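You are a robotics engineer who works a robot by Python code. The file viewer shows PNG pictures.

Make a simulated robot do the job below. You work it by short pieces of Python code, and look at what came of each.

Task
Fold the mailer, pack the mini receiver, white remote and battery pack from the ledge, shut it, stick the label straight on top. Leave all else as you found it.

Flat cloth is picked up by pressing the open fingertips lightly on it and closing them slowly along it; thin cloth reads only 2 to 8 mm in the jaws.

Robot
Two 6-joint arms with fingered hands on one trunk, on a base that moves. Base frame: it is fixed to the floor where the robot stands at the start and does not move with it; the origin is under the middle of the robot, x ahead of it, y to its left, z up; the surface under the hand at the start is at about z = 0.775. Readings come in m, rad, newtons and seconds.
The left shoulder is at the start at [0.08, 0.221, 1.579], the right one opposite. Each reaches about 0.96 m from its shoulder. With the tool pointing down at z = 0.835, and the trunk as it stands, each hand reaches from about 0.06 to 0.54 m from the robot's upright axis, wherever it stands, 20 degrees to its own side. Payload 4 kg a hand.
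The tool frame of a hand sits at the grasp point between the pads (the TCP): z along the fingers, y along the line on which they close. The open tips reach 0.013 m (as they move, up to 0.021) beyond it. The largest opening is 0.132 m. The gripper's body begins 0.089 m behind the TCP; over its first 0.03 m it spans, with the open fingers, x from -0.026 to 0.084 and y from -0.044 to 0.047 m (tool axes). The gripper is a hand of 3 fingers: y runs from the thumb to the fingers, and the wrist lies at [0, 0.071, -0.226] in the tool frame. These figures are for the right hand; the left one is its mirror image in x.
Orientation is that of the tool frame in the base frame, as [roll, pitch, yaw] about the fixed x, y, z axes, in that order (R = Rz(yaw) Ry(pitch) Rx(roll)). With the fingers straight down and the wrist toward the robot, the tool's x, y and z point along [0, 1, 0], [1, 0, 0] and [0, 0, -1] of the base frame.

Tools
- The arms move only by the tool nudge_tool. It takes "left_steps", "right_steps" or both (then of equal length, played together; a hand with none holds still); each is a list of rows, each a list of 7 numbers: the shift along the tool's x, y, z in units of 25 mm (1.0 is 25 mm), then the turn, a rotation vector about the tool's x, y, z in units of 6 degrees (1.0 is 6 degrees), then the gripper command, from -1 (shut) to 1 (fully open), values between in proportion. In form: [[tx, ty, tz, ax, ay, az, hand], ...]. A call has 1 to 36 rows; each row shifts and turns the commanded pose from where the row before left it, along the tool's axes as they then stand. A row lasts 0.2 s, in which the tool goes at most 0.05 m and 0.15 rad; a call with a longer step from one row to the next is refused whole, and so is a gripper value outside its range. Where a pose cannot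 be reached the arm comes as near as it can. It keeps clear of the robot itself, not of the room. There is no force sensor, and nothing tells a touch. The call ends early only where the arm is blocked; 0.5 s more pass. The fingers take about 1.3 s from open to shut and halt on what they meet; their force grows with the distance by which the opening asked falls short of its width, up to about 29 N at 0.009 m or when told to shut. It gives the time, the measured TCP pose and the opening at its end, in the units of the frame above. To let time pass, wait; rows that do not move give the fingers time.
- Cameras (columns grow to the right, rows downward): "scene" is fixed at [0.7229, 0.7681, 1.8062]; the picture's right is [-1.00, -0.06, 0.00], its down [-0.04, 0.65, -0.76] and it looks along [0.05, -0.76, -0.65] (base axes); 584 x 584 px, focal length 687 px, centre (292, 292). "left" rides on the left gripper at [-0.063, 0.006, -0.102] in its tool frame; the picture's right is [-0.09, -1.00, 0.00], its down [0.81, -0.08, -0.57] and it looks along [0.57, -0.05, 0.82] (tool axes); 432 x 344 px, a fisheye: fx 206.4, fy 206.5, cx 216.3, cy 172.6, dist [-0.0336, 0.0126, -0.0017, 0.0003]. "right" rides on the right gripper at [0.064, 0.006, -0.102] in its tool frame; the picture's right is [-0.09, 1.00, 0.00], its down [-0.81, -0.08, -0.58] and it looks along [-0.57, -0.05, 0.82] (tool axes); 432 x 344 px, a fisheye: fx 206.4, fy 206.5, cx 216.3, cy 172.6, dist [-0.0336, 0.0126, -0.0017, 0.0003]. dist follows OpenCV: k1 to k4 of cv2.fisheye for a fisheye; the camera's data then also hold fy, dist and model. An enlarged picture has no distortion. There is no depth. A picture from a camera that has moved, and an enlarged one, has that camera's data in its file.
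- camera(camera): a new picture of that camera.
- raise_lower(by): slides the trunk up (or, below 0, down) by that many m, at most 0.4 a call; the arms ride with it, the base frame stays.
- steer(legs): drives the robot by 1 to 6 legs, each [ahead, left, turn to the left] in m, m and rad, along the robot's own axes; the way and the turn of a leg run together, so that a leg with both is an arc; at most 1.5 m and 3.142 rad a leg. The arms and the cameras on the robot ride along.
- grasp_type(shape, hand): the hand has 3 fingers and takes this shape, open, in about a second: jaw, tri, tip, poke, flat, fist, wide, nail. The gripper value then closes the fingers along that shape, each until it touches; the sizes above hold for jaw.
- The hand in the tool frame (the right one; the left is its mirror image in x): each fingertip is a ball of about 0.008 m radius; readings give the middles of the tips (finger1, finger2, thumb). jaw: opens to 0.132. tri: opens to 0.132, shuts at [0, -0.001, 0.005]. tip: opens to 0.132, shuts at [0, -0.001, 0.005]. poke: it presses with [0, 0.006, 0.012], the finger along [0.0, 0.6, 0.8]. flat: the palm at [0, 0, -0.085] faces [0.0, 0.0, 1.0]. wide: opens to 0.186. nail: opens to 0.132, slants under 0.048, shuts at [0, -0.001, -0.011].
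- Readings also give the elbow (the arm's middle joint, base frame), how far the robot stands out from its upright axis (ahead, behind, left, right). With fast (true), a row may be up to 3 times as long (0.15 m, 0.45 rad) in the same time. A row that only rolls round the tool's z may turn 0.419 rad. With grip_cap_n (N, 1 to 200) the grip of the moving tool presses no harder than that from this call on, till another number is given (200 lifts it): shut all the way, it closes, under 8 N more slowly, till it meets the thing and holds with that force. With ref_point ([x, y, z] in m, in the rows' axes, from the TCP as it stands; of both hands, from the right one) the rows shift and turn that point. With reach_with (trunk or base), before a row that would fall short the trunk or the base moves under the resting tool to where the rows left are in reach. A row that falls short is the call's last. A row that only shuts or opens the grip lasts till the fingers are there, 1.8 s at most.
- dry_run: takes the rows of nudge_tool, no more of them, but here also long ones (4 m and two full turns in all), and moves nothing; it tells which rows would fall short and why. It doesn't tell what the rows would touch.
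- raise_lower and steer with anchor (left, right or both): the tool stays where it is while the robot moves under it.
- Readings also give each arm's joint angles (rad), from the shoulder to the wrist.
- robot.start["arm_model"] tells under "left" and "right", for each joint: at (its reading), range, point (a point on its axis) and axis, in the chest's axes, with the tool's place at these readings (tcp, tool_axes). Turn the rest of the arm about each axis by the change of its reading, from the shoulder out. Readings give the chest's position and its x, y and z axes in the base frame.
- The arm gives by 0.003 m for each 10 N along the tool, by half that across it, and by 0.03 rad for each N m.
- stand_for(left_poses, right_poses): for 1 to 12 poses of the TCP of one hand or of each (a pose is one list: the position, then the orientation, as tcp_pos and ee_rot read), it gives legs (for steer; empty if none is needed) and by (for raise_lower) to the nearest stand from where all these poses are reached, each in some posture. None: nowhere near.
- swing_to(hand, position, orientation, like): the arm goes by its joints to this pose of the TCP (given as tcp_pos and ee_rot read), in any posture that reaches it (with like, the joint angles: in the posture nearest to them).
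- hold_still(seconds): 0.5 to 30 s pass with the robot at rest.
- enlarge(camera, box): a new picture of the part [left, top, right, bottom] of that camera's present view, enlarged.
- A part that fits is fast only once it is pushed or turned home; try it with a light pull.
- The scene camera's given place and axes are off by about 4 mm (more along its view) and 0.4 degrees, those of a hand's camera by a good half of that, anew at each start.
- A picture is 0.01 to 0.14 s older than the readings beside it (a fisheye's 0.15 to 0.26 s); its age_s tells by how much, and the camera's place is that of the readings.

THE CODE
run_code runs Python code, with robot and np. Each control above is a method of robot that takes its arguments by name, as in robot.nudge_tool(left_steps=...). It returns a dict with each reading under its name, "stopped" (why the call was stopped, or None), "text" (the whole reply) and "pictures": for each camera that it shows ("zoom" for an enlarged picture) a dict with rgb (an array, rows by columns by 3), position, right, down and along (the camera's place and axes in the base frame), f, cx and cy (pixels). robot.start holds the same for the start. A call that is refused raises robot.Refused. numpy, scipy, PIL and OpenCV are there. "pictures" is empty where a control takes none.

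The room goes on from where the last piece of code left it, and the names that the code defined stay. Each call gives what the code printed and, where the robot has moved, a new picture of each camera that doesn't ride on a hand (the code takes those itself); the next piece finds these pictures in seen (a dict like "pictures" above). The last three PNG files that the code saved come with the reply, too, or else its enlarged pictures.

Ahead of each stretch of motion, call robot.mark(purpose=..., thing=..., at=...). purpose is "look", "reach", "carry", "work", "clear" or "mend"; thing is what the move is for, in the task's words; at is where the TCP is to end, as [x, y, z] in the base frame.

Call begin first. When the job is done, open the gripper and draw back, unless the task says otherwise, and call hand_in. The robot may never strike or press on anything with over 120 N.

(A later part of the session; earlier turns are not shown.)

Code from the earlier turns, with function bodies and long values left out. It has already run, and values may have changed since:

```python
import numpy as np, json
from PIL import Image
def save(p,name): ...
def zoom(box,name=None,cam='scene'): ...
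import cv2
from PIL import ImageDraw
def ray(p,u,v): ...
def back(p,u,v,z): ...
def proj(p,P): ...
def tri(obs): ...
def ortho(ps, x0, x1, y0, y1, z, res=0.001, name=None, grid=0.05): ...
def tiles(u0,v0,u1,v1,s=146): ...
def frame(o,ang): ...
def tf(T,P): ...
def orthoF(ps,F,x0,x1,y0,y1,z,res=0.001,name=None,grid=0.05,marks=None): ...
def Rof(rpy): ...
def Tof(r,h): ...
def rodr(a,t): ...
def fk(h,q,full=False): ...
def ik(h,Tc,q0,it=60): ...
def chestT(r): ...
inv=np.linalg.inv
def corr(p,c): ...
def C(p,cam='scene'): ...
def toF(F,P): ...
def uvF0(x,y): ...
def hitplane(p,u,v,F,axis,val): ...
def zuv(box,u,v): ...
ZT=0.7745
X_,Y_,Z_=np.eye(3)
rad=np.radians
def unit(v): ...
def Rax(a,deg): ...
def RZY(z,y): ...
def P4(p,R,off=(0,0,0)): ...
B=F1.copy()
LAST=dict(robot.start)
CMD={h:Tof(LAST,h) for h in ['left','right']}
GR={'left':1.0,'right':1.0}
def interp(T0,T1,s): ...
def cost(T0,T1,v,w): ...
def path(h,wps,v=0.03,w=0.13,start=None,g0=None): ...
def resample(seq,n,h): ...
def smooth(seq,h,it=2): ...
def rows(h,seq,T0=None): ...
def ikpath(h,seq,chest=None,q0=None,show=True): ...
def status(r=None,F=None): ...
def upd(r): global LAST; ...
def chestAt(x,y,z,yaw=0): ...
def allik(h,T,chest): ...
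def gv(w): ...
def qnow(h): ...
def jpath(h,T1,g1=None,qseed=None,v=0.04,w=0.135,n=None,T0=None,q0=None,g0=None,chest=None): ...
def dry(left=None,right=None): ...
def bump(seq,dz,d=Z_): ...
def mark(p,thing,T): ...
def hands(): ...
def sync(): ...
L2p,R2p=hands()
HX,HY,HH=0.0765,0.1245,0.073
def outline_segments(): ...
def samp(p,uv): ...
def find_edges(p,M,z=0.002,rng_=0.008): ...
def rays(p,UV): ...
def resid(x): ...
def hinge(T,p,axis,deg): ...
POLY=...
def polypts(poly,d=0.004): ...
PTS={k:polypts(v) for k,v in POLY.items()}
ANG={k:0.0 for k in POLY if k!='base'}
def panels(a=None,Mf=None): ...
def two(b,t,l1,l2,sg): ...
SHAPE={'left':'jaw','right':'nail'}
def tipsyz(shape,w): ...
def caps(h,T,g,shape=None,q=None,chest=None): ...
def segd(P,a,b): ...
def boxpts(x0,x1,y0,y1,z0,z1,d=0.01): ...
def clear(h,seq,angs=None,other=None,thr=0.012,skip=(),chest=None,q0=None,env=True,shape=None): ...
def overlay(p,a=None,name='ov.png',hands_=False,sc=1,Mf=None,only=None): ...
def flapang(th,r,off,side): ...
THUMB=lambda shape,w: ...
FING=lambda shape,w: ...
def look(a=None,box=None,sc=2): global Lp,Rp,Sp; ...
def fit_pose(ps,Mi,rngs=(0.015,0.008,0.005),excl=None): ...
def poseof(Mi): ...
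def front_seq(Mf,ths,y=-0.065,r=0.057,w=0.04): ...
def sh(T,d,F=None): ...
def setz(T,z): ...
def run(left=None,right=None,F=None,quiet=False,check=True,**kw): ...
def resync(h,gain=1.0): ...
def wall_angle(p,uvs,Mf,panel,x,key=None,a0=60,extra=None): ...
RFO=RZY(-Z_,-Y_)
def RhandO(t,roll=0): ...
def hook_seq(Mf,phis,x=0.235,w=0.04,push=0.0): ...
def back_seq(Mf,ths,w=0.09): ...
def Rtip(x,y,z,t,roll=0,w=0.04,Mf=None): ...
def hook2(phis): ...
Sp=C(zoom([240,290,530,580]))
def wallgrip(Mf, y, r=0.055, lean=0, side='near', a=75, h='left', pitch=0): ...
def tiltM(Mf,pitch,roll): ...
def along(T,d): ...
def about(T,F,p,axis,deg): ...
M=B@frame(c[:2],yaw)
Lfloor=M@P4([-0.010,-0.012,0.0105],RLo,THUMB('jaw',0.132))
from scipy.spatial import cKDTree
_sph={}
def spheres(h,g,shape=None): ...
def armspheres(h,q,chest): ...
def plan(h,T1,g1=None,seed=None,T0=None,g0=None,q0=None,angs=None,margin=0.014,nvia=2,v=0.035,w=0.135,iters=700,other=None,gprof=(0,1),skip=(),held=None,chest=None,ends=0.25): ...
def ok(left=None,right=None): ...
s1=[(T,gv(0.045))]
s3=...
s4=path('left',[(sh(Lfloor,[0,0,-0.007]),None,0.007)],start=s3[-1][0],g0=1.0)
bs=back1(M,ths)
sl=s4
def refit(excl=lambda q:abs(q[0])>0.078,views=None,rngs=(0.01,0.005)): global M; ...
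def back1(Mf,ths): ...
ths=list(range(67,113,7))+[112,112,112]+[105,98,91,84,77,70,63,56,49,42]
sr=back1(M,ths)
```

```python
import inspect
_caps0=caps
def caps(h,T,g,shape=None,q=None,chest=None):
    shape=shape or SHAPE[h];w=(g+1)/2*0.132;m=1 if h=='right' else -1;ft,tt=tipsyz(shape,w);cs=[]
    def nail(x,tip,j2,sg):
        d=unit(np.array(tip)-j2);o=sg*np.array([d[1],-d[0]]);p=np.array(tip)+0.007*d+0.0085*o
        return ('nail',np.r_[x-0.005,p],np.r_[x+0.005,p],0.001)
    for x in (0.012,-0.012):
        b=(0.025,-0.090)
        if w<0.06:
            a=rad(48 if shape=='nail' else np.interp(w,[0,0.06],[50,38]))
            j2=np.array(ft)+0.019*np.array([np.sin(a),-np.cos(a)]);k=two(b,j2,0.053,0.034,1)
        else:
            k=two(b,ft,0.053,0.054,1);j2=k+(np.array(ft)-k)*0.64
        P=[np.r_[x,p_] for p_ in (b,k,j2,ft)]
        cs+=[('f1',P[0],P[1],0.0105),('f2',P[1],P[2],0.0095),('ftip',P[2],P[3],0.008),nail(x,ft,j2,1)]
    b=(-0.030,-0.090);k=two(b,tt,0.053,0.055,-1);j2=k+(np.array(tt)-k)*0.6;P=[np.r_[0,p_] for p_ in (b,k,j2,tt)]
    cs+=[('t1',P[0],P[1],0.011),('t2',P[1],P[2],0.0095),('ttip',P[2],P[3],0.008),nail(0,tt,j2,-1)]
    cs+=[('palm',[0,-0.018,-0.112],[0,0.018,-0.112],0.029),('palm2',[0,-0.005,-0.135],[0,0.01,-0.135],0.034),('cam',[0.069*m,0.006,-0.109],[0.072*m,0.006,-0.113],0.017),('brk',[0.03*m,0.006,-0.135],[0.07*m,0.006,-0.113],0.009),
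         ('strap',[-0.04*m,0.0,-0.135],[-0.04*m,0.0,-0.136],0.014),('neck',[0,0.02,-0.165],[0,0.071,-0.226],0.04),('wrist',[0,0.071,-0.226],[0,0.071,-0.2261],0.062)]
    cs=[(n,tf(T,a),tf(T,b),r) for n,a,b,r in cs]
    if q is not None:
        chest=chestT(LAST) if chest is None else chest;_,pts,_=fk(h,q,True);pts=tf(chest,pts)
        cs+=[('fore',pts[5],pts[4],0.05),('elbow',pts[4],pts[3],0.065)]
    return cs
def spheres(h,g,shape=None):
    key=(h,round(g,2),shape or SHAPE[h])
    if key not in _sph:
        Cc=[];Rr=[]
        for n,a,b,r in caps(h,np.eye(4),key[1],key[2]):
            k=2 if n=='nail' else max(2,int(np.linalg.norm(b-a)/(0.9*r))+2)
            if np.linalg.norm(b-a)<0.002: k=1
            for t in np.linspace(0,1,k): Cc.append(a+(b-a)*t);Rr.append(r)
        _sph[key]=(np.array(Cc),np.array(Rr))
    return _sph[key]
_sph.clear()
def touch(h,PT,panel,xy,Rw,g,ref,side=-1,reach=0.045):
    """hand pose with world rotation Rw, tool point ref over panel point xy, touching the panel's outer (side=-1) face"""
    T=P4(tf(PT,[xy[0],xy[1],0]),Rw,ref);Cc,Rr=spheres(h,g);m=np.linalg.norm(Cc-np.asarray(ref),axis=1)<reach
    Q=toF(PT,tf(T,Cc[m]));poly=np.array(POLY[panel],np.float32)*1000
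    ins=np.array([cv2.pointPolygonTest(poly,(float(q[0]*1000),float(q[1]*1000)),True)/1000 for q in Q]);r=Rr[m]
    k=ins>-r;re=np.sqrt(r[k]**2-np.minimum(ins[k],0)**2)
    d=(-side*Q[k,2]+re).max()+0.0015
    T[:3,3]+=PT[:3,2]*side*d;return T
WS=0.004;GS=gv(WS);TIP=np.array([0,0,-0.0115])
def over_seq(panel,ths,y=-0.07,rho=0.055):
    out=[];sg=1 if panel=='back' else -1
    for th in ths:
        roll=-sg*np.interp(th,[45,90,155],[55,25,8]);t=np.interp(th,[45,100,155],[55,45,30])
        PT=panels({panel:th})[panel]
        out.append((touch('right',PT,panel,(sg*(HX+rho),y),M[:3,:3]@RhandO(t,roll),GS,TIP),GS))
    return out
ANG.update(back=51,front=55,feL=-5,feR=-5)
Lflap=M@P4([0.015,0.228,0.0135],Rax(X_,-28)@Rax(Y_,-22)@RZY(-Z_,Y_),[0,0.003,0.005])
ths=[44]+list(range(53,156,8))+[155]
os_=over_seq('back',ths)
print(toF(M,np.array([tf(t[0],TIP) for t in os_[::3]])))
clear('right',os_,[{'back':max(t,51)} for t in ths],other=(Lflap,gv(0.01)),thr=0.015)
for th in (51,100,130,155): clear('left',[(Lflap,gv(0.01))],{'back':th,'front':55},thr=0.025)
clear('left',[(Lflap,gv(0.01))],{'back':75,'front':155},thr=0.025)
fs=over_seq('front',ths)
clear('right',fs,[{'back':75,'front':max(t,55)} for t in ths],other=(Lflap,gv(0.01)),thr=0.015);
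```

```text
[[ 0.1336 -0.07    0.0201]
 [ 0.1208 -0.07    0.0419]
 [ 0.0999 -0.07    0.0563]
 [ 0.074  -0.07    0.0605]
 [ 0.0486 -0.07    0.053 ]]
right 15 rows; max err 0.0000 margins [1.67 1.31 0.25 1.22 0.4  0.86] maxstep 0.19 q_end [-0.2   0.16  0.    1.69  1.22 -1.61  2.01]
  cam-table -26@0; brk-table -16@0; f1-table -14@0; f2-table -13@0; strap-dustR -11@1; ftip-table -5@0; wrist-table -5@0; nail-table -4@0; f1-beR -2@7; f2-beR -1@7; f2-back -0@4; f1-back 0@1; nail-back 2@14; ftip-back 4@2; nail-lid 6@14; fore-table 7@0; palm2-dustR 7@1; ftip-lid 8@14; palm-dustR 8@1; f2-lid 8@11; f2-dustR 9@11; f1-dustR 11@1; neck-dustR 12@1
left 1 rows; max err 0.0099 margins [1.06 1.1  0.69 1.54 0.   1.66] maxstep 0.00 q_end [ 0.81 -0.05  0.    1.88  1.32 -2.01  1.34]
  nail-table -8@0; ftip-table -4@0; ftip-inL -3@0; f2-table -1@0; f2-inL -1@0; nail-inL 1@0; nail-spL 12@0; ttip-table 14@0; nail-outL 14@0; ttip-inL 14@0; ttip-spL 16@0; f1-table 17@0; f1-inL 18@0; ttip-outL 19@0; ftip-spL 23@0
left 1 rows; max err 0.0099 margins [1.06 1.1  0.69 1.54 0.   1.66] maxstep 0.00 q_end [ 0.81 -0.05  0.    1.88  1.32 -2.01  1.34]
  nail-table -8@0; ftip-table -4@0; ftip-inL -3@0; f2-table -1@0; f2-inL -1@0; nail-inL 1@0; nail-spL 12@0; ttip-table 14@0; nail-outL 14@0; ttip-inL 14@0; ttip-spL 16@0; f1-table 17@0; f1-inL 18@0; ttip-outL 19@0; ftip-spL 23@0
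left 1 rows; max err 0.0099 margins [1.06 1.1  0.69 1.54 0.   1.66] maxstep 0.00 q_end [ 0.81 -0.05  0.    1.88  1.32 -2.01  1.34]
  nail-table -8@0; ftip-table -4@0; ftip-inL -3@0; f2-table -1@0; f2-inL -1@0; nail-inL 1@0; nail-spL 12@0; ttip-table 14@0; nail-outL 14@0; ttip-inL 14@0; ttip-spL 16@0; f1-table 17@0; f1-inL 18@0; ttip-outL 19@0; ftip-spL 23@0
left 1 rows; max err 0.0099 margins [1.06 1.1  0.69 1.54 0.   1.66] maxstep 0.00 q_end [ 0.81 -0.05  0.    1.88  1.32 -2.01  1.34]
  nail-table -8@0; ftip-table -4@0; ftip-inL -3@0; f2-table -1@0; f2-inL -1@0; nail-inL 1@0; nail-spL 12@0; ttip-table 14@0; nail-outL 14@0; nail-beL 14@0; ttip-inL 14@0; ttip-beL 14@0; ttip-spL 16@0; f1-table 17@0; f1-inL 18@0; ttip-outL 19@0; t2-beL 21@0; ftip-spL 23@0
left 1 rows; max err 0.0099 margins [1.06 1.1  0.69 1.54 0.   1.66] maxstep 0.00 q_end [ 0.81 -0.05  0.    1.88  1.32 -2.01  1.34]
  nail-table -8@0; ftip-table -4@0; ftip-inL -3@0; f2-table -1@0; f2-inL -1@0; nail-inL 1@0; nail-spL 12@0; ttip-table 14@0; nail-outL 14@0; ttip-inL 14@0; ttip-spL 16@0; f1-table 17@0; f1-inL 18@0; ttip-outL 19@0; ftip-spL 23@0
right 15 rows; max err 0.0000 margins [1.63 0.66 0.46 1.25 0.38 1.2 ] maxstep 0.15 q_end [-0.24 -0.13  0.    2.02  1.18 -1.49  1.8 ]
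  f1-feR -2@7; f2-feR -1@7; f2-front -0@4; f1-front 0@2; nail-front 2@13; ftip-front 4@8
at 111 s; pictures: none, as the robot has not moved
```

```python
def mind(h,T,g,angs,names):
    Cc,Rr=spheres(h,g);W=tf(T,Cc);PT=panels(angs);o={}
    for k in names: o[k]=(cKDTree(tf(PT[k],PTS[k])).query(W)[0]-Rr).min()
    Wb=toF(B,W);o['table']=np.where(Wb[:,0]>-0.183-Rr,Wb[:,2]+0.003-Rr,1).min();return o
best=[]
PT=panels({'back':47})['back']
for rho in (0.06,0.07,0.08):
  for y in (-0.07,-0.09):
    for t in (20,30,40,50,60):
      for roll in (-30,-40,-50,-60):
        T=touch('right',PT,'back' if rho<0.072 else 'lid',(HX+rho,y),M[:3,:3]@RhandO(t,roll),GS,TIP)
        o=mind('right',T,GS,{'back':47},['dustR','beR','lid','back']);q,e=ik('right',inv(chestT(LAST))@T,LAST['right_joint angles'])
        if e<1e-3: best.append((min(o['table']-0.004,o['dustR']+0.004,o['beR']+0.003,o['lid']+0.001),rho,y,t,roll,{k:round(v*1000) for k,v in o.items()},round(q[3],2)))
for b_ in sorted(best,key=lambda x:-x[0])[:14]: print(b_)
Rl=M[:3,:3]@Rax(X_,-18)@Rax(Y_,-30)@RZY(-Z_,Y_)
Lflap=touch('left',M,'inL',(0.015,0.232),Rl,gv(0.01),[0,0,0.005],side=1)
clear('left',[(Lflap,gv(0.01))],{'back':155,'front':55},thr=0.025);clear('left',[(Lflap,gv(0.01))],{'back':75,'front':155},thr=0.025);
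```

```text
(np.float64(0.00041479926644024875), 0.08, -0.09, 50, -50, {'dustR': -4, 'beR': -1, 'lid': 1, 'back': 1, 'table': 12}, np.float64(0.52))
(np.float64(-2.098770751755505e-05), 0.07, -0.09, 50, -50, {'dustR': -4, 'beR': 0, 'lid': 7, 'back': 2, 'table': 4}, np.float64(0.53))
(np.float64(-0.0012576280208444895), 0.08, -0.09, 60, -50, {'dustR': 0, 'beR': -3, 'lid': 1, 'back': -1, 'table': 3}, np.float64(0.67))
(np.float64(-0.0012720819987007553), 0.08, -0.07, 60, -50, {'dustR': -4, 'beR': -3, 'lid': 1, 'back': -3, 'table': 3}, np.float64(0.67))
(np.float64(-0.0038615647425374287), 0.08, -0.07, 50, -50, {'dustR': -8, 'beR': -1, 'lid': 1, 'back': 1, 'table': 11}, np.float64(0.51))
(np.float64(-0.004326285920284332), 0.07, -0.07, 50, -50, {'dustR': -8, 'beR': 0, 'lid': 7, 'back': 1, 'table': 4}, np.float64(0.53))
(np.float64(-0.005044899920798179), 0.07, -0.09, 40, -50, {'dustR': -9, 'beR': 0, 'lid': 4, 'back': 2, 'table': 13}, np.float64(0.22))
(np.float64(-0.005346183752521789), 0.06, -0.09, 40, -50, {'dustR': -9, 'beR': 0, 'lid': 11, 'back': 2, 'table': 5}, np.float64(0.35))
(np.float64(-0.005417912289254598), 0.06, -0.07, 40, -50, {'dustR': -9, 'beR': 0, 'lid': 6, 'back': 1, 'table': 5}, np.float64(0.32))
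(np.float64(-0.006174603740960731), 0.07, -0.09, 60, -40, {'dustR': -10, 'beR': 0, 'lid': 8, 'back': 2, 'table': -1}, np.float64(0.77))
(np.float64(-0.0073010857068497165), 0.06, -0.09, 50, -50, {'dustR': -4, 'beR': 0, 'lid': 14, 'back': 1, 'table': -3}, np.float64(0.55))
(np.float64(-0.007442749678565383), 0.06, -0.07, 50, -50, {'dustR': -8, 'beR': 0, 'lid': 12, 'back': 1, 'table': -3}, np.float64(0.55))
(np.float64(-0.007717503562810646), 0.08, -0.09, 60, -40, {'dustR': -12, 'beR': -1, 'lid': 1, 'back': 0, 'table': 7}, np.float64(0.77))
(np.float64(-0.010298242754215745), 0.07, -0.07, 60, -50, {'dustR': -7, 'beR': -1, 'lid': 8, 'back': 0, 'table': -6}, np.float64(0.65))
left 1 rows; max err 0.0000 margins [1.06 1.   0.53 1.66 0.05 1.8 ] maxstep 0.00 q_end [ 0.8  -0.15  0.    2.04  1.21 -1.95  1.2 ]
  nail-table 1@0; nail-inL 2@0; ftip-table 6@0; ftip-inL 6@0; f2-table 10@0; f2-inL 11@0; nail-spL 19@0; nail-beL 19@0; ttip-beL 20@0; ttip-table 20@0; ttip-inL 21@0; nail-outL 22@0; ttip-spL 24@0
left 1 rows; max err 0.0000 margins [1.06 1.   0.53 1.66 0.05 1.8 ] maxstep 0.00 q_end [ 0.8  -0.15  0.    2.04  1.21 -1.95  1.2 ]
  nail-table 1@0; nail-inL 2@0; ftip-table 6@0; ftip-inL 6@0; f2-table 10@0; f2-inL 11@0; nail-spL 19@0; ttip-table 20@0; ttip-inL 21@0; nail-outL 22@0; ttip-spL 24@0
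at 111 s; pictures: none, as the robot has not moved
```

```python
POLYX={'bl':[(HX,-0.1215),(HX,0.1215),(0.1495,0.1215),(0.1495,0.1125),(0.2985,0.1125),(0.2985,-0.1125),(0.1495,-0.1125),(0.1495,-0.1215)]}
def touch(h,PT,panel,xy,Rw,g,ref,side=-1,reach=0.045,gap=0.0):
    T=P4(tf(PT,[xy[0],xy[1],0]),Rw,ref);Cc,Rr=spheres(h,g);m=np.linalg.norm(Cc-np.asarray(ref),axis=1)<reach
    Q=toF(PT,tf(T,Cc[m]));poly=np.array({**POLY,**POLYX}[panel],np.float32)*1000
    ins=np.array([cv2.pointPolygonTest(poly,(float(q[0]*1000),float(q[1]*1000)),True)/1000 for q in Q]);r=Rr[m]
    k=ins>-r;re=np.sqrt(r[k]**2-np.minimum(ins[k],0)**2)
    d=(-side*Q[k,2]+re).max()+0.0015+gap
    T[:3,3]+=PT[:3,2]*side*d;return T
def over_back(ths):
    out=[]
    for th in ths:
        roll=-np.interp(th,[47,90,155],[50,25,8]);t=np.interp(th,[47,100,155],[52,42,26])
        rho=np.interp(th,[47,85],[0.078,0.056]);y=np.interp(th,[47,85],[-0.085,-0.075])
        out.append((touch('right',panels({'back':th})['back'],'bl',(HX+rho,y),M[:3,:3]@RhandO(t,roll),GS,TIP),GS))
    return out
ths=list(range(47,156,6))
os_=over_back(ths)
clear('right',os_,[{'back':max(t,51)} for t in ths],other=(Lflap,gv(0.01)),thr=0.008)
T=CMD['right'];Tout=sh(T,[0.004,-0.095,0.004],M)
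s1=path('right',[(Tout,None,0.024)])
Tb=sh(os_[0][0],[0.008,-0.075,0.012],M)
Q,_=ikpath('right',s1)
s2=plan('right',Tb,GS,T0=Tout,q0=Q[-1],seed=[-0.1,0.8,0,0.6,1.6,-1.5,2.2],gprof=(0,0.6),margin=0.008,iters=250,nvia=1)
s3=path('right',[(os_[0][0],None,0.02)],start=Tb,g0=GS)
sr=s1+s2+s3
clear('right',sr,thr=0.008)
T=CMD['left'];l1=path('left',[(sh(T,[0,0,0.025]),None,0.013)])
l2=path('left',[(sh(Lflap,[0,0,0.022]),gv(0.01),0.03)],start=l1[-1][0]);l3=path('left',[(sh(Lflap,[0,0,-0.008]),None,0.008)],start=l2[-1][0],g0=gv(0.01))
sl=[(T,1.0)]*max(len(s1),len(sr)-len(l1+l2+l3))+l1+bump(l2,0.008)+l3
clear('left',sl,thr=0.012);print(len(sl),len(sr));ok(sl,sr)
```

```text
right 19 rows; max err 0.0000 margins [1.65 1.32 0.31 1.27 0.36 0.85] maxstep 0.16 q_end [-0.21  0.17  0.    1.71  1.15 -1.64  2.04]
  strap-dustR -11@2; f1-beR -1@5; f2-beR 0@5; f2-back 1@7; nail-back 2@13; ftip-back 3@9; palm2-dustR 4@1; f2-lid 4@1; palm-dustR 4@1; nail-lid 5@18; ftip-lid 5@1; cam-table 5@0; f2-dustR 5@1; f1-back 6@7; ftip-dustR 7@1; f1-table 7@0; f1-dustR 7@1; f2-table 8@0
right 4 rows; max err 0.0000 margins [1.74 1.45 1.03 1.14 0.16 1.81] maxstep 0.05 q_end [ 0.13  0.34  0.    1.25  1.72 -1.84  1.2 ]
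plan right len 0.087 viol 0.0000 lim 0.000 mind [17, 15, 13, 11, 9, 9, 9, 11, 13, 12, 11, 10, 10, 10, 8, 8, 9, 11, 13, 16, 18, 14, 11, 9, 7, 6]
right 19 rows; max err 0.0000 margins [1.71 1.39 0.22 1.14 0.16 0.84] maxstep 0.30 q_end [-0.07  0.7   0.    0.54  1.59 -1.56  2.12]
  strap-dustR -6@18; f1-beR 3@16; f2-beR 4@16; cam-dustR 4@0; cam-table 5@18; f2-back 6@18; wrist-rtable 6@14; f1-table 7@18; f2-lid 7@18; ftip-beR 8@17; f2-table 8@18; ftip-back 8@17
left 19 rows; max err 0.0000 margins [1.06 0.73 0.2  1.63 0.03 1.48] maxstep 0.18 q_end [ 0.8  -0.15  0.    2.02  1.2  -1.95  1.18]
  nail-table -7@18; ftip-table -6@0; ttip-table -5@0; ftip-outL -5@0; ttip-base -4@0; ftip-inL -2@18; nail-base -0@0; nail-inL 0@18; nail-outL 1@0; f2-table 2@18; ftip-base 3@0; f2-inL 3@18; f2-outL 8@0; f2-base 8@0; t2-table 12@0
19 19
['every row is in reach']
at 111 s; pictures: scene
```

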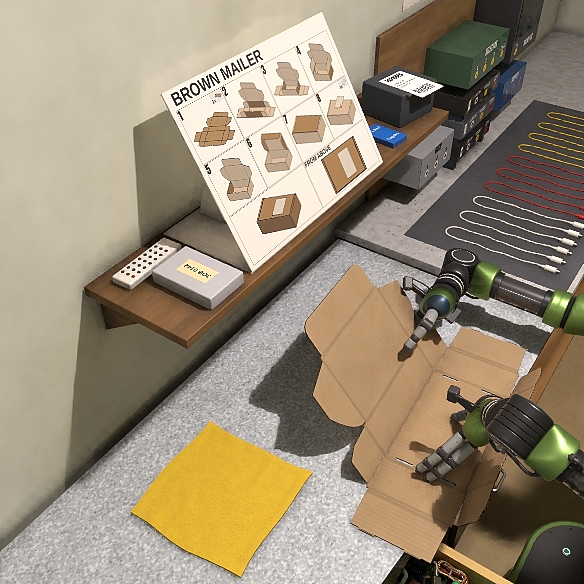

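```python
p1=C(R2p,'right');Image.fromarray(p1['rgb']).resize((1296,1032),Image.BICUBIC).save('r.png')
p2=C(zoom([320,200,584,340]));Image.fromarray(p2['rgb']).resize((1168,1168),Image.BICUBIC).save('s.png')
def drawlines(p,name,lines,sc):
    I=Image.fromarray(p['rgb']);I=I.resize((I.width*sc,I.height*sc),Image.BICUBIC);d=ImageDraw.Draw(I)
    for (a,b),col in lines:
        P=tf(B,np.array(a)+(np.array(b)-np.array(a))*np.linspace(0,1,30)[:,None]);d.line([tuple(x) for x in proj(p,P)*sc],fill=col)
    I.save(name)
Ls=[(([-0.19,-0.425,0.04],[0.38,-0.425,0.04]),'cyan'),(([-0.19,-0.435,-0.003],[0.38,-0.435,-0.003]),'red')]
drawlines(p1,'r.png',Ls,3);drawlines(p2,'s.png',Ls,2)
```

```text
at 111 s; pictures: r.png, s.png
```

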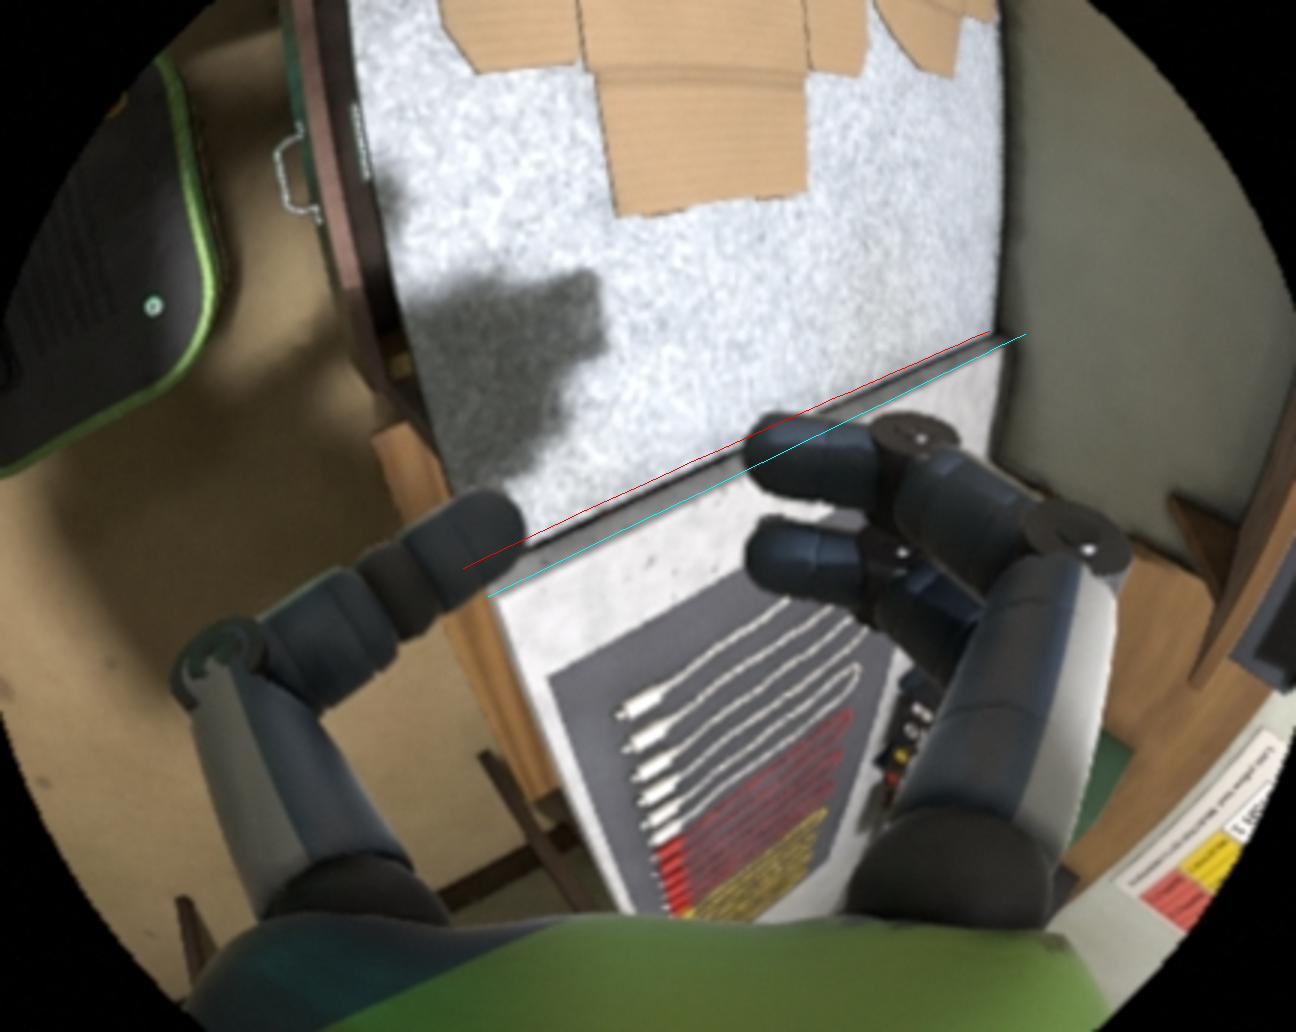

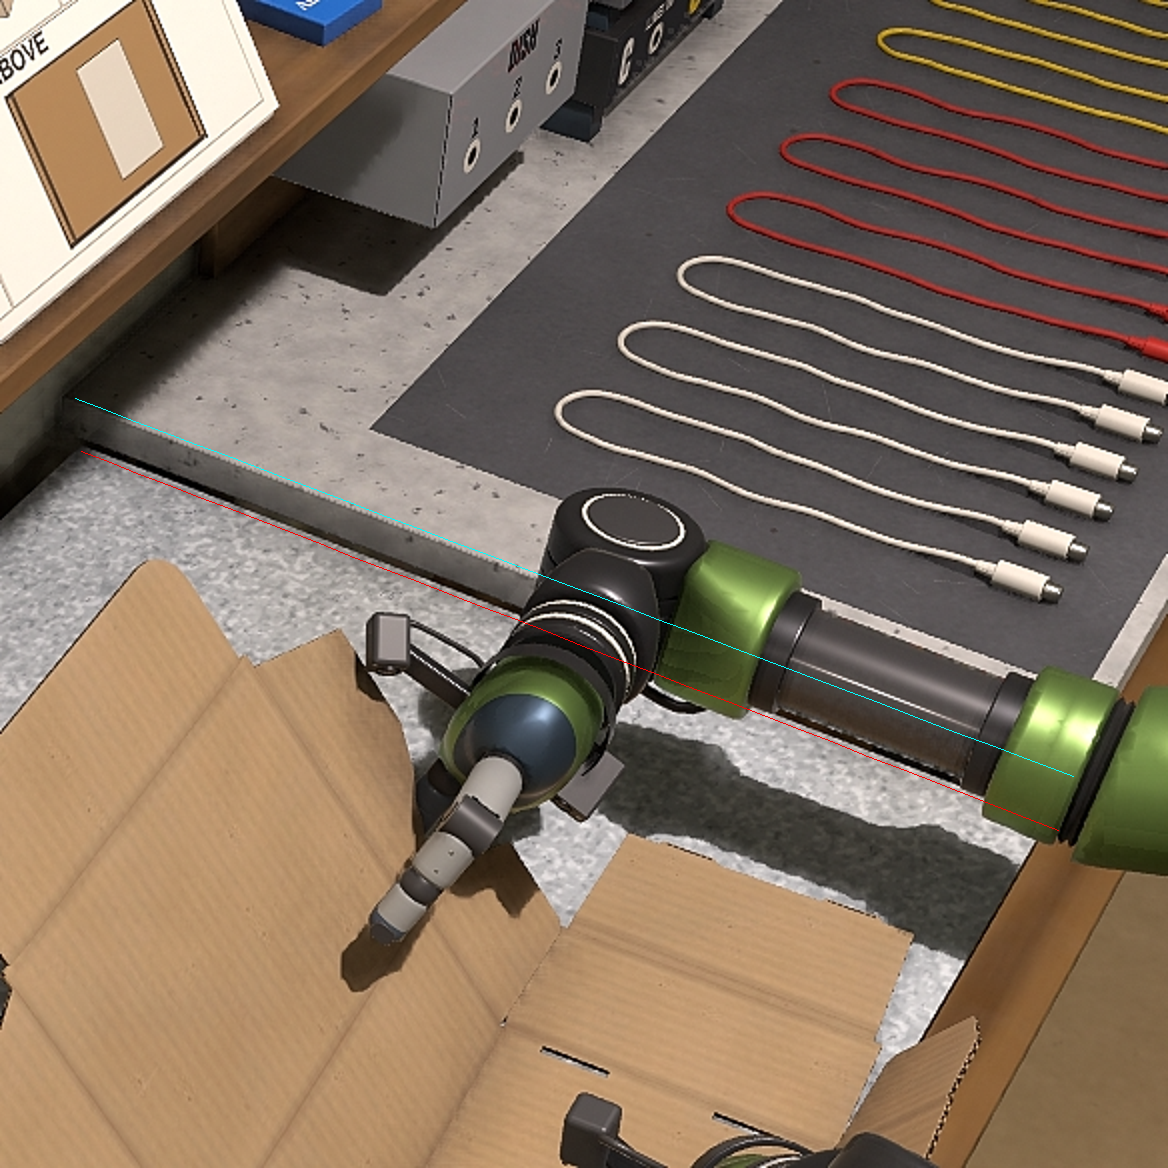

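```python
sr=s1+s2;mv=l1+bump(l2,0.008)+l3
sl=[(CMD['left'],1.0)]*max(len(s1),len(sr)-len(mv))+mv
mark('reach','mailer back wall',Tb)
run(sl,sr,F=M,check=False)
look(box=[250,250,560,560])
```

```text
left tcp [0.0129 0.2324 0.0227] meas-cmd(mm) [ 0.4 -1.   2.8] ang 0.37 w 0.0102 tips [[0.0259, 0.2459, 0.0206], [0.0032, 0.2381, 0.0135], [0.0151, 0.2185, 0.0234]]
right tcp [ 0.1493 -0.1507  0.049 ] meas-cmd(mm) [-1.   0.2  1.3] ang 0.23 w 0.0039 tips [[0.1558, -0.1658, 0.0393], [0.1415, -0.1653, 0.0576], [0.1612, -0.1551, 0.0596]]
stopped None clock 114.4
chest tilt [-0.0017  0.0001]
at 114 s; pictures: scene, s.png, l.png, r.png
```

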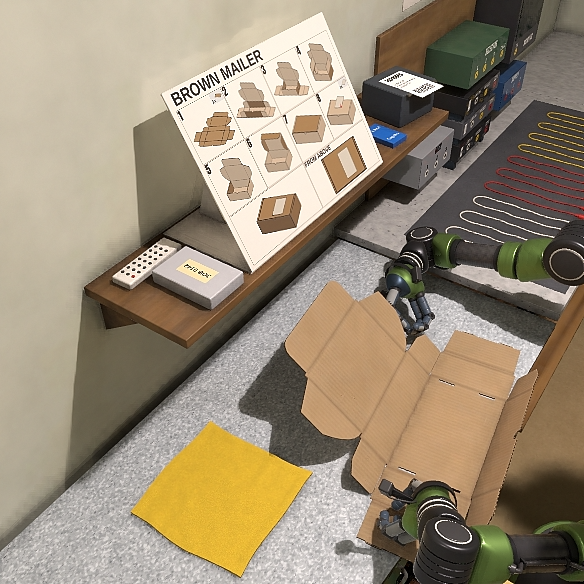

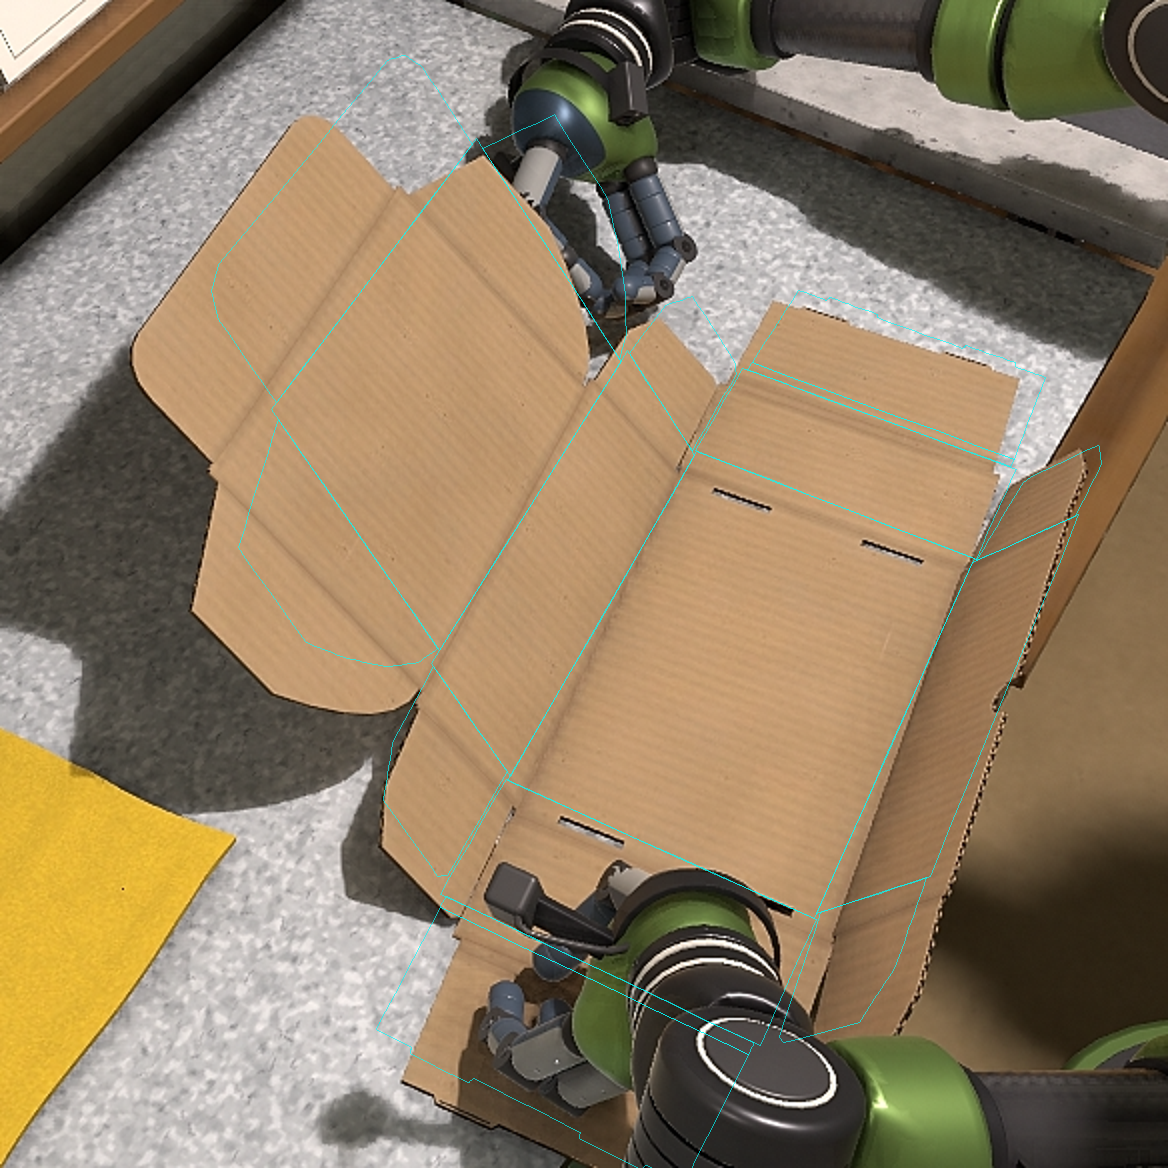

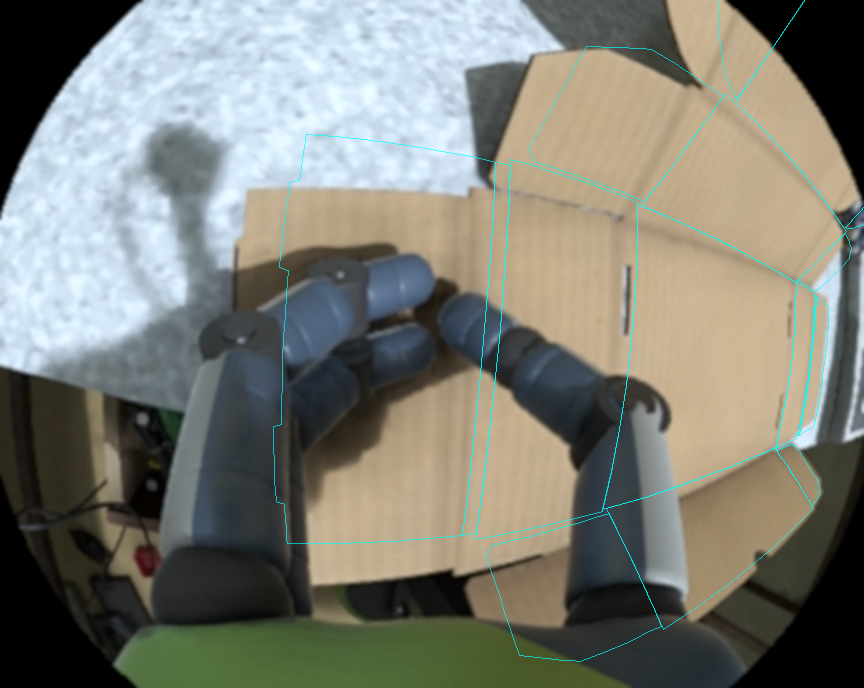

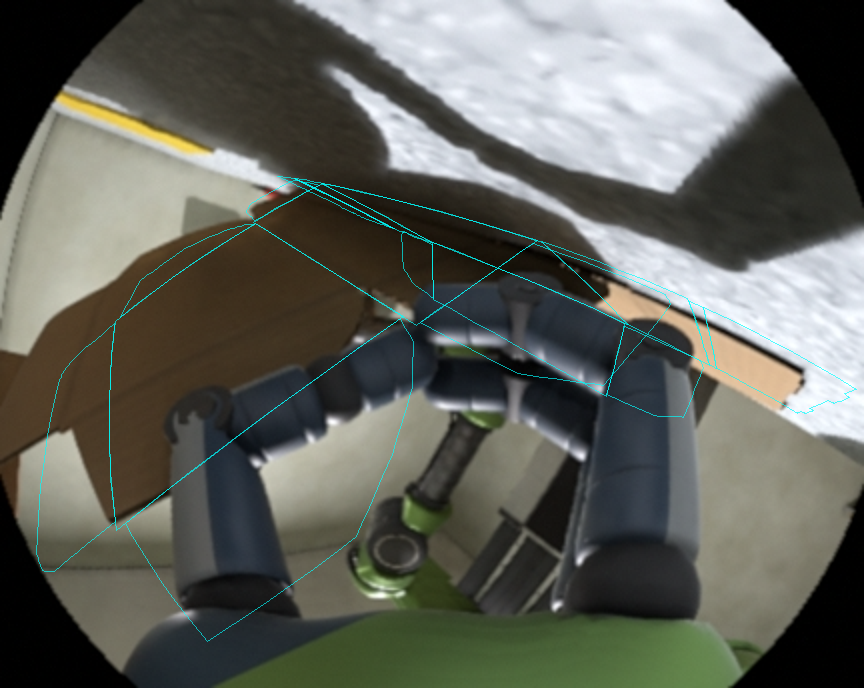

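```python
look({'back':40,'front':50})
refit(rngs=(0.025,0.012,0.005))
look({'back':40,'front':50})
status(F=M)
```

```text
fit n 34 rms 0.82 (array([-0.1157, -0.0255,  0.001 ]), np.float64(7.81))
left tcp [0.0307 0.2166 0.0227] meas-cmd(mm) [ 0.3 -1.   2.8] ang 0.37 w 0.0102 tips [[0.0445, 0.2293, 0.0206], [0.0214, 0.2228, 0.0135], [0.0322, 0.2026, 0.0234]]
right tcp [ 0.1446 -0.1738  0.049 ] meas-cmd(mm) [-1.   0.3  1.3] ang 0.23 w 0.0039 tips [[0.1503, -0.1893, 0.0393], [0.136, -0.1879, 0.0576], [0.1564, -0.1788, 0.0596]]
stopped None clock 114.4
at 114 s; pictures: s.png, l.png, r.png
```

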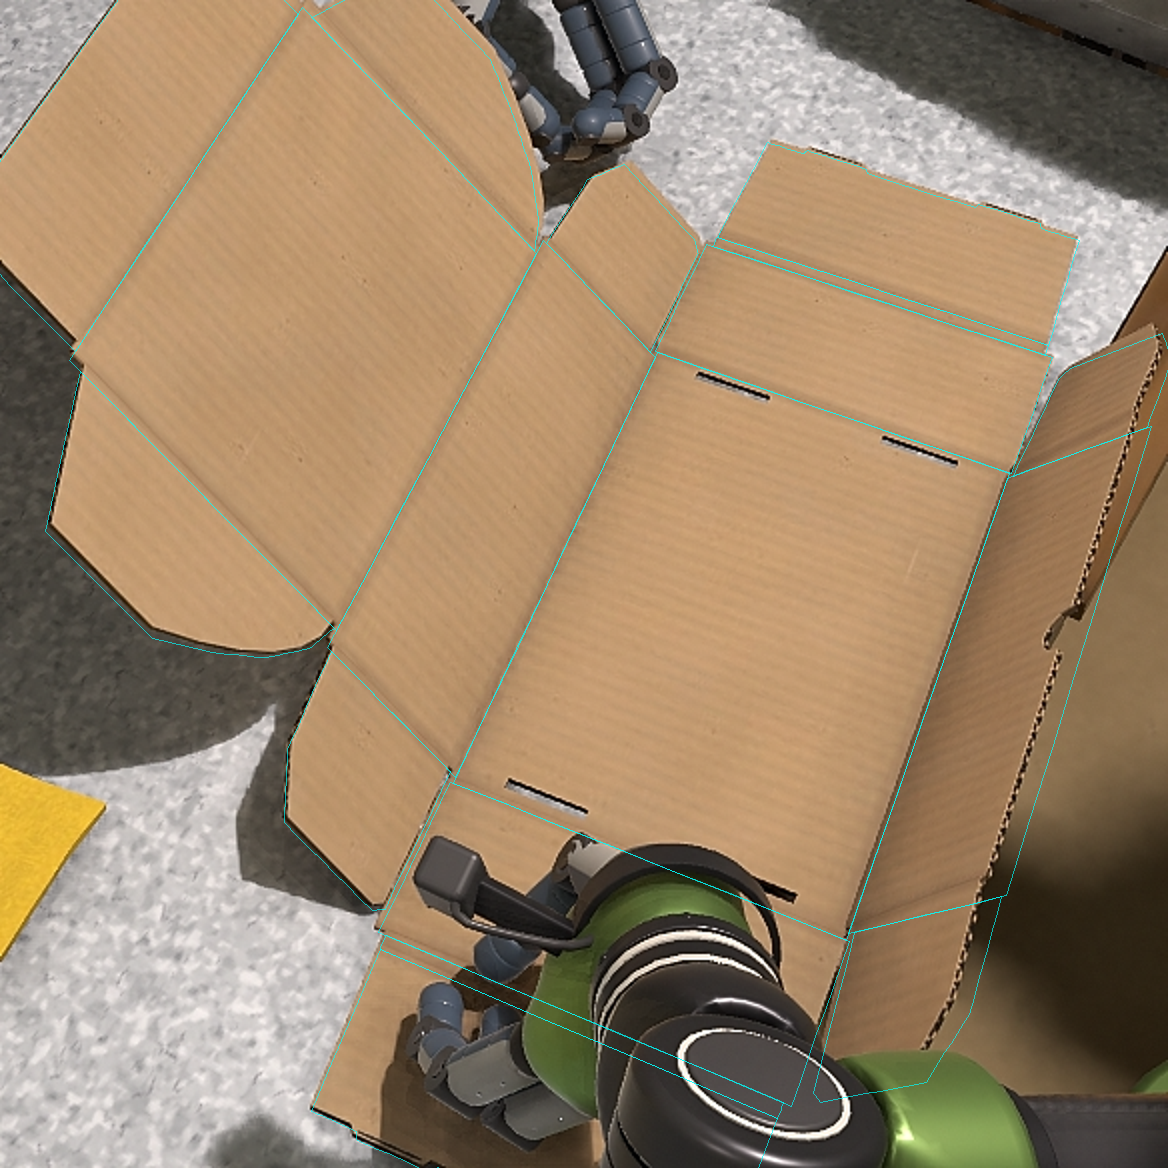

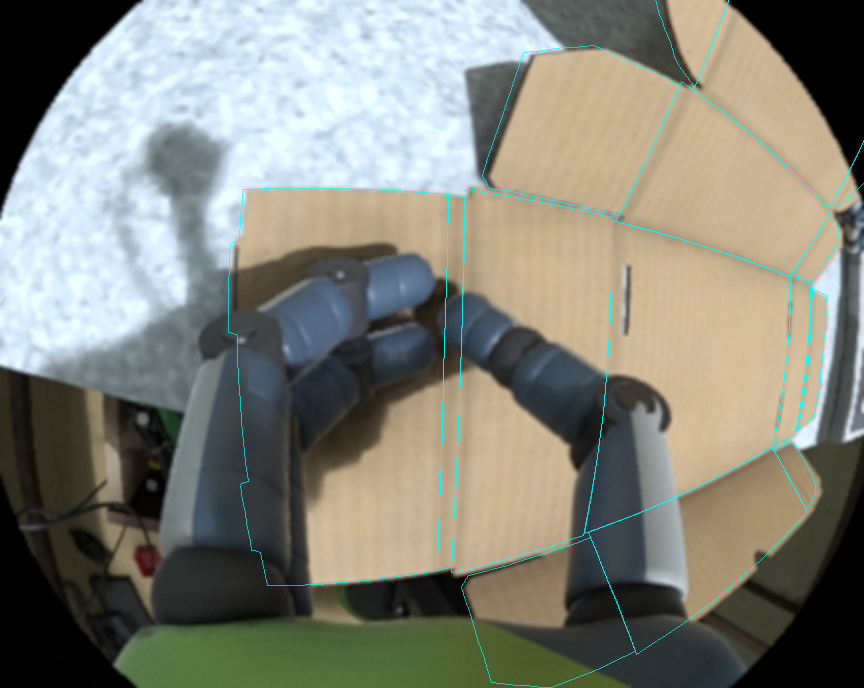

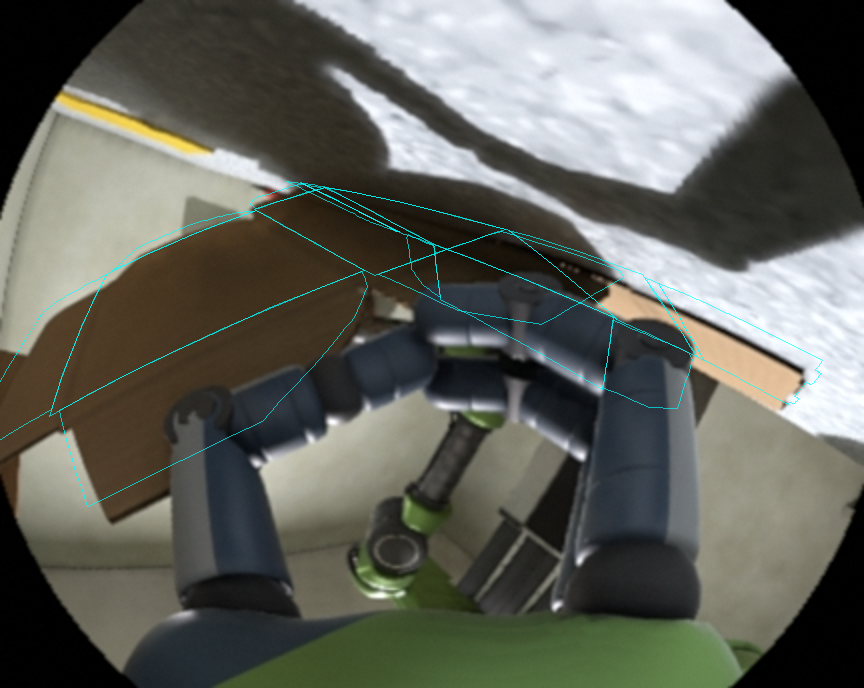

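```python
print(wall_angle(Sp,[(1100/2,560/2),(1020/2,780/2),(985/2,900/2)],M,'front',-0.1495))
ANG['back']=40;ANG['front']=58
print({k:round(v*1000) for k,v in mind('right',CMD['right'],GS,None,['back','beR','lid','dustR','outR','inR']).items()})
print('axes in M',(M[:3,:3].T@CMD['right'][:3,:3]).round(2))
def over_back(ths):
    out=[]
    for th in ths:
        roll=-np.interp(th,[38,90,155],[50,25,8]);t=np.interp(th,[38,100,155],[52,42,26])
        rho=np.interp(th,[38,85],[0.095,0.056]);y=np.interp(th,[38,85],[-0.085,-0.075])
        out.append((touch('right',panels({'back':th})['back'],'bl',(HX+rho,y),M[:3,:3]@RhandO(t,roll),GS,TIP),GS))
    return out
ths=[38,44,52,60,70,80,90,100,110,120,130,140,148,154]
sq=over_back(ths)
for th,(T,g) in zip(ths,sq):
    print(th,toF(M,tf(T,TIP)).round(3),{k:round(v*1000) for k,v in mind('right',T,g,{'back':th},['back','beR','lid','dustR','outR','inR','front','feR']).items()})
clear('right',sq,[{'back':t} for t in ths],other=(CMD['left'],GR['left']))
for th in ths: print(th,{k:round(v*1000) for k,v in mind('left',CMD['left'],GR['left'],{'back':th},['back','beL','lid','dustL','tuck']).items()})
```

```text
55.6912961160976
{'back': 50, 'beR': 11, 'lid': 54, 'dustR': -3, 'outR': 67, 'inR': 59, 'table': 20}
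axes in M [[ 0.64 -0.64 -0.43]
 [-0.04 -0.58  0.81]
 [-0.77 -0.51 -0.4 ]]
38 [ 0.165 -0.085  0.041] {'back': 4, 'beR': 2, 'lid': 2, 'dustR': -14, 'outR': 64, 'inR': 88, 'front': 212, 'feR': 213, 'table': 8}
44 [ 0.157 -0.084  0.046] {'back': 2, 'beR': 0, 'lid': 2, 'dustR': -9, 'outR': 60, 'inR': 86, 'front': 206, 'feR': 207, 'table': 16}
52 [ 0.147 -0.082  0.051] {'back': 2, 'beR': 0, 'lid': 2, 'dustR': -6, 'outR': 56, 'inR': 83, 'front': 198, 'feR': 199, 'table': 21}
60 [ 0.136 -0.08   0.054] {'back': 1, 'beR': 0, 'lid': 2, 'dustR': -12, 'outR': 52, 'inR': 81, 'front': 189, 'feR': 190, 'table': 25}
70 [ 0.124 -0.078  0.056] {'back': 1, 'beR': -1, 'lid': 6, 'dustR': -6, 'outR': 47, 'inR': 79, 'front': 178, 'feR': 179, 'table': 28}
80 [ 0.112 -0.076  0.055] {'back': 1, 'beR': -1, 'lid': 11, 'dustR': 3, 'outR': 41, 'inR': 76, 'front': 168, 'feR': 169, 'table': 29}
90 [ 0.102 -0.075  0.056] {'back': 1, 'beR': -1, 'lid': 12, 'dustR': 13, 'outR': 40, 'inR': 76, 'front': 160, 'feR': 161, 'table': 32}
100 [ 0.092 -0.075  0.06 ] {'back': 1, 'beR': -1, 'lid': 10, 'dustR': 12, 'outR': 40, 'inR': 76, 'front': 153, 'feR': 153, 'table': 37}
110 [ 0.081 -0.075  0.061] {'back': 2, 'beR': 1, 'lid': 9, 'dustR': 10, 'outR': 41, 'inR': 76, 'front': 145, 'feR': 146, 'table': 42}
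120 [ 0.07  -0.075  0.061] {'back': 2, 'beR': 4, 'lid': 8, 'dustR': 9, 'outR': 43, 'inR': 77, 'front': 135, 'feR': 138, 'table': 43}
130 [ 0.059 -0.075  0.059] {'back': 2, 'beR': 6, 'lid': 8, 'dustR': 9, 'outR': 44, 'inR': 77, 'front': 124, 'feR': 128, 'table': 41}
140 [ 0.049 -0.075  0.054] {'back': 2, 'beR': 9, 'lid': 8, 'dustR': 10, 'outR': 43, 'inR': 76, 'front': 113, 'feR': 118, 'table': 38}
148 [ 0.041 -0.075  0.049] {'back': 2, 'beR': 11, 'lid': 6, 'dustR': 11, 'outR': 40, 'inR': 75, 'front': 104, 'feR': 109, 'table': 33}
154 [ 0.036 -0.075  0.044] {'back': 2, 'beR': 12, 'lid': 5, 'dustR': 11, 'outR': 37, 'inR': 74, 'front': 98, 'feR': 103, 'table': 29}
right 14 rows; max err 0.0508 margins [1.62 1.23 0.   1.27 0.35 0.9 ] maxstep 0.39 q_end [-0.25  0.2   0.    1.67  1.17 -1.65  2.03]
  palm2-dustR -14@0; strap-dustR -12@3; palm-dustR -9@0; f1-beR -1@6; f1-dustR -1@0; f2-beR 0@6; f2-back 1@6; f2-dustR 1@1; f2-lid 1@1; nail-back 2@11; ftip-lid 3@0; ftip-back 3@2; ftip-dustR 3@0; nail-lid 5@13; cam-table 5@0; f1-back 6@6; neck-dustR 6@0; f1-table 7@0; f2-table 8@0; t1-dustR 9@0; t1-lid 9@0; ftip-beR 10@2; t2-lid 11@0
38 {'back': 84, 'beL': 40, 'lid': 128, 'dustL': 124, 'tuck': 247, 'table': -4}
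44 {'back': 84, 'beL': 40, 'lid': 126, 'dustL': 121, 'tuck': 235, 'table': -4}
52 {'back': 84, 'beL': 39, 'lid': 121, 'dustL': 116, 'tuck': 219, 'table': -4}
60 {'back': 84, 'beL': 39, 'lid': 115, 'dustL': 109, 'tuck': 204, 'table': -4}
70 {'back': 84, 'beL': 38, 'lid': 107, 'dustL': 98, 'tuck': 187, 'table': -4}
80 {'back': 84, 'beL': 37, 'lid': 97, 'dustL': 85, 'tuck': 172, 'table': -4}
90 {'back': 82, 'beL': 35, 'lid': 88, 'dustL': 71, 'tuck': 161, 'table': -4}
100 {'back': 73, 'beL': 31, 'lid': 80, 'dustL': 57, 'tuck': 144, 'table': -4}
110 {'back': 65, 'beL': 27, 'lid': 72, 'dustL': 42, 'tuck': 129, 'table': -4}
120 {'back': 60, 'beL': 18, 'lid': 65, 'dustL': 29, 'tuck': 118, 'table': -4}
130 {'back': 56, 'beL': 9, 'lid': 62, 'dustL': 19, 'tuck': 114, 'table': -4}
140 {'back': 56, 'beL': 2, 'lid': 61, 'dustL': 19, 'tuck': 117, 'table': -4}
148 {'back': 59, 'beL': -2, 'lid': 64, 'dustL': 26, 'tuck': 124, 'table': -4}
154 {'back': 61, 'beL': 0, 'lid': 67, 'dustL': 33, 'tuck': 132, 'table': -4}
at 114 s; pictures: none, as the robot has not moved
```

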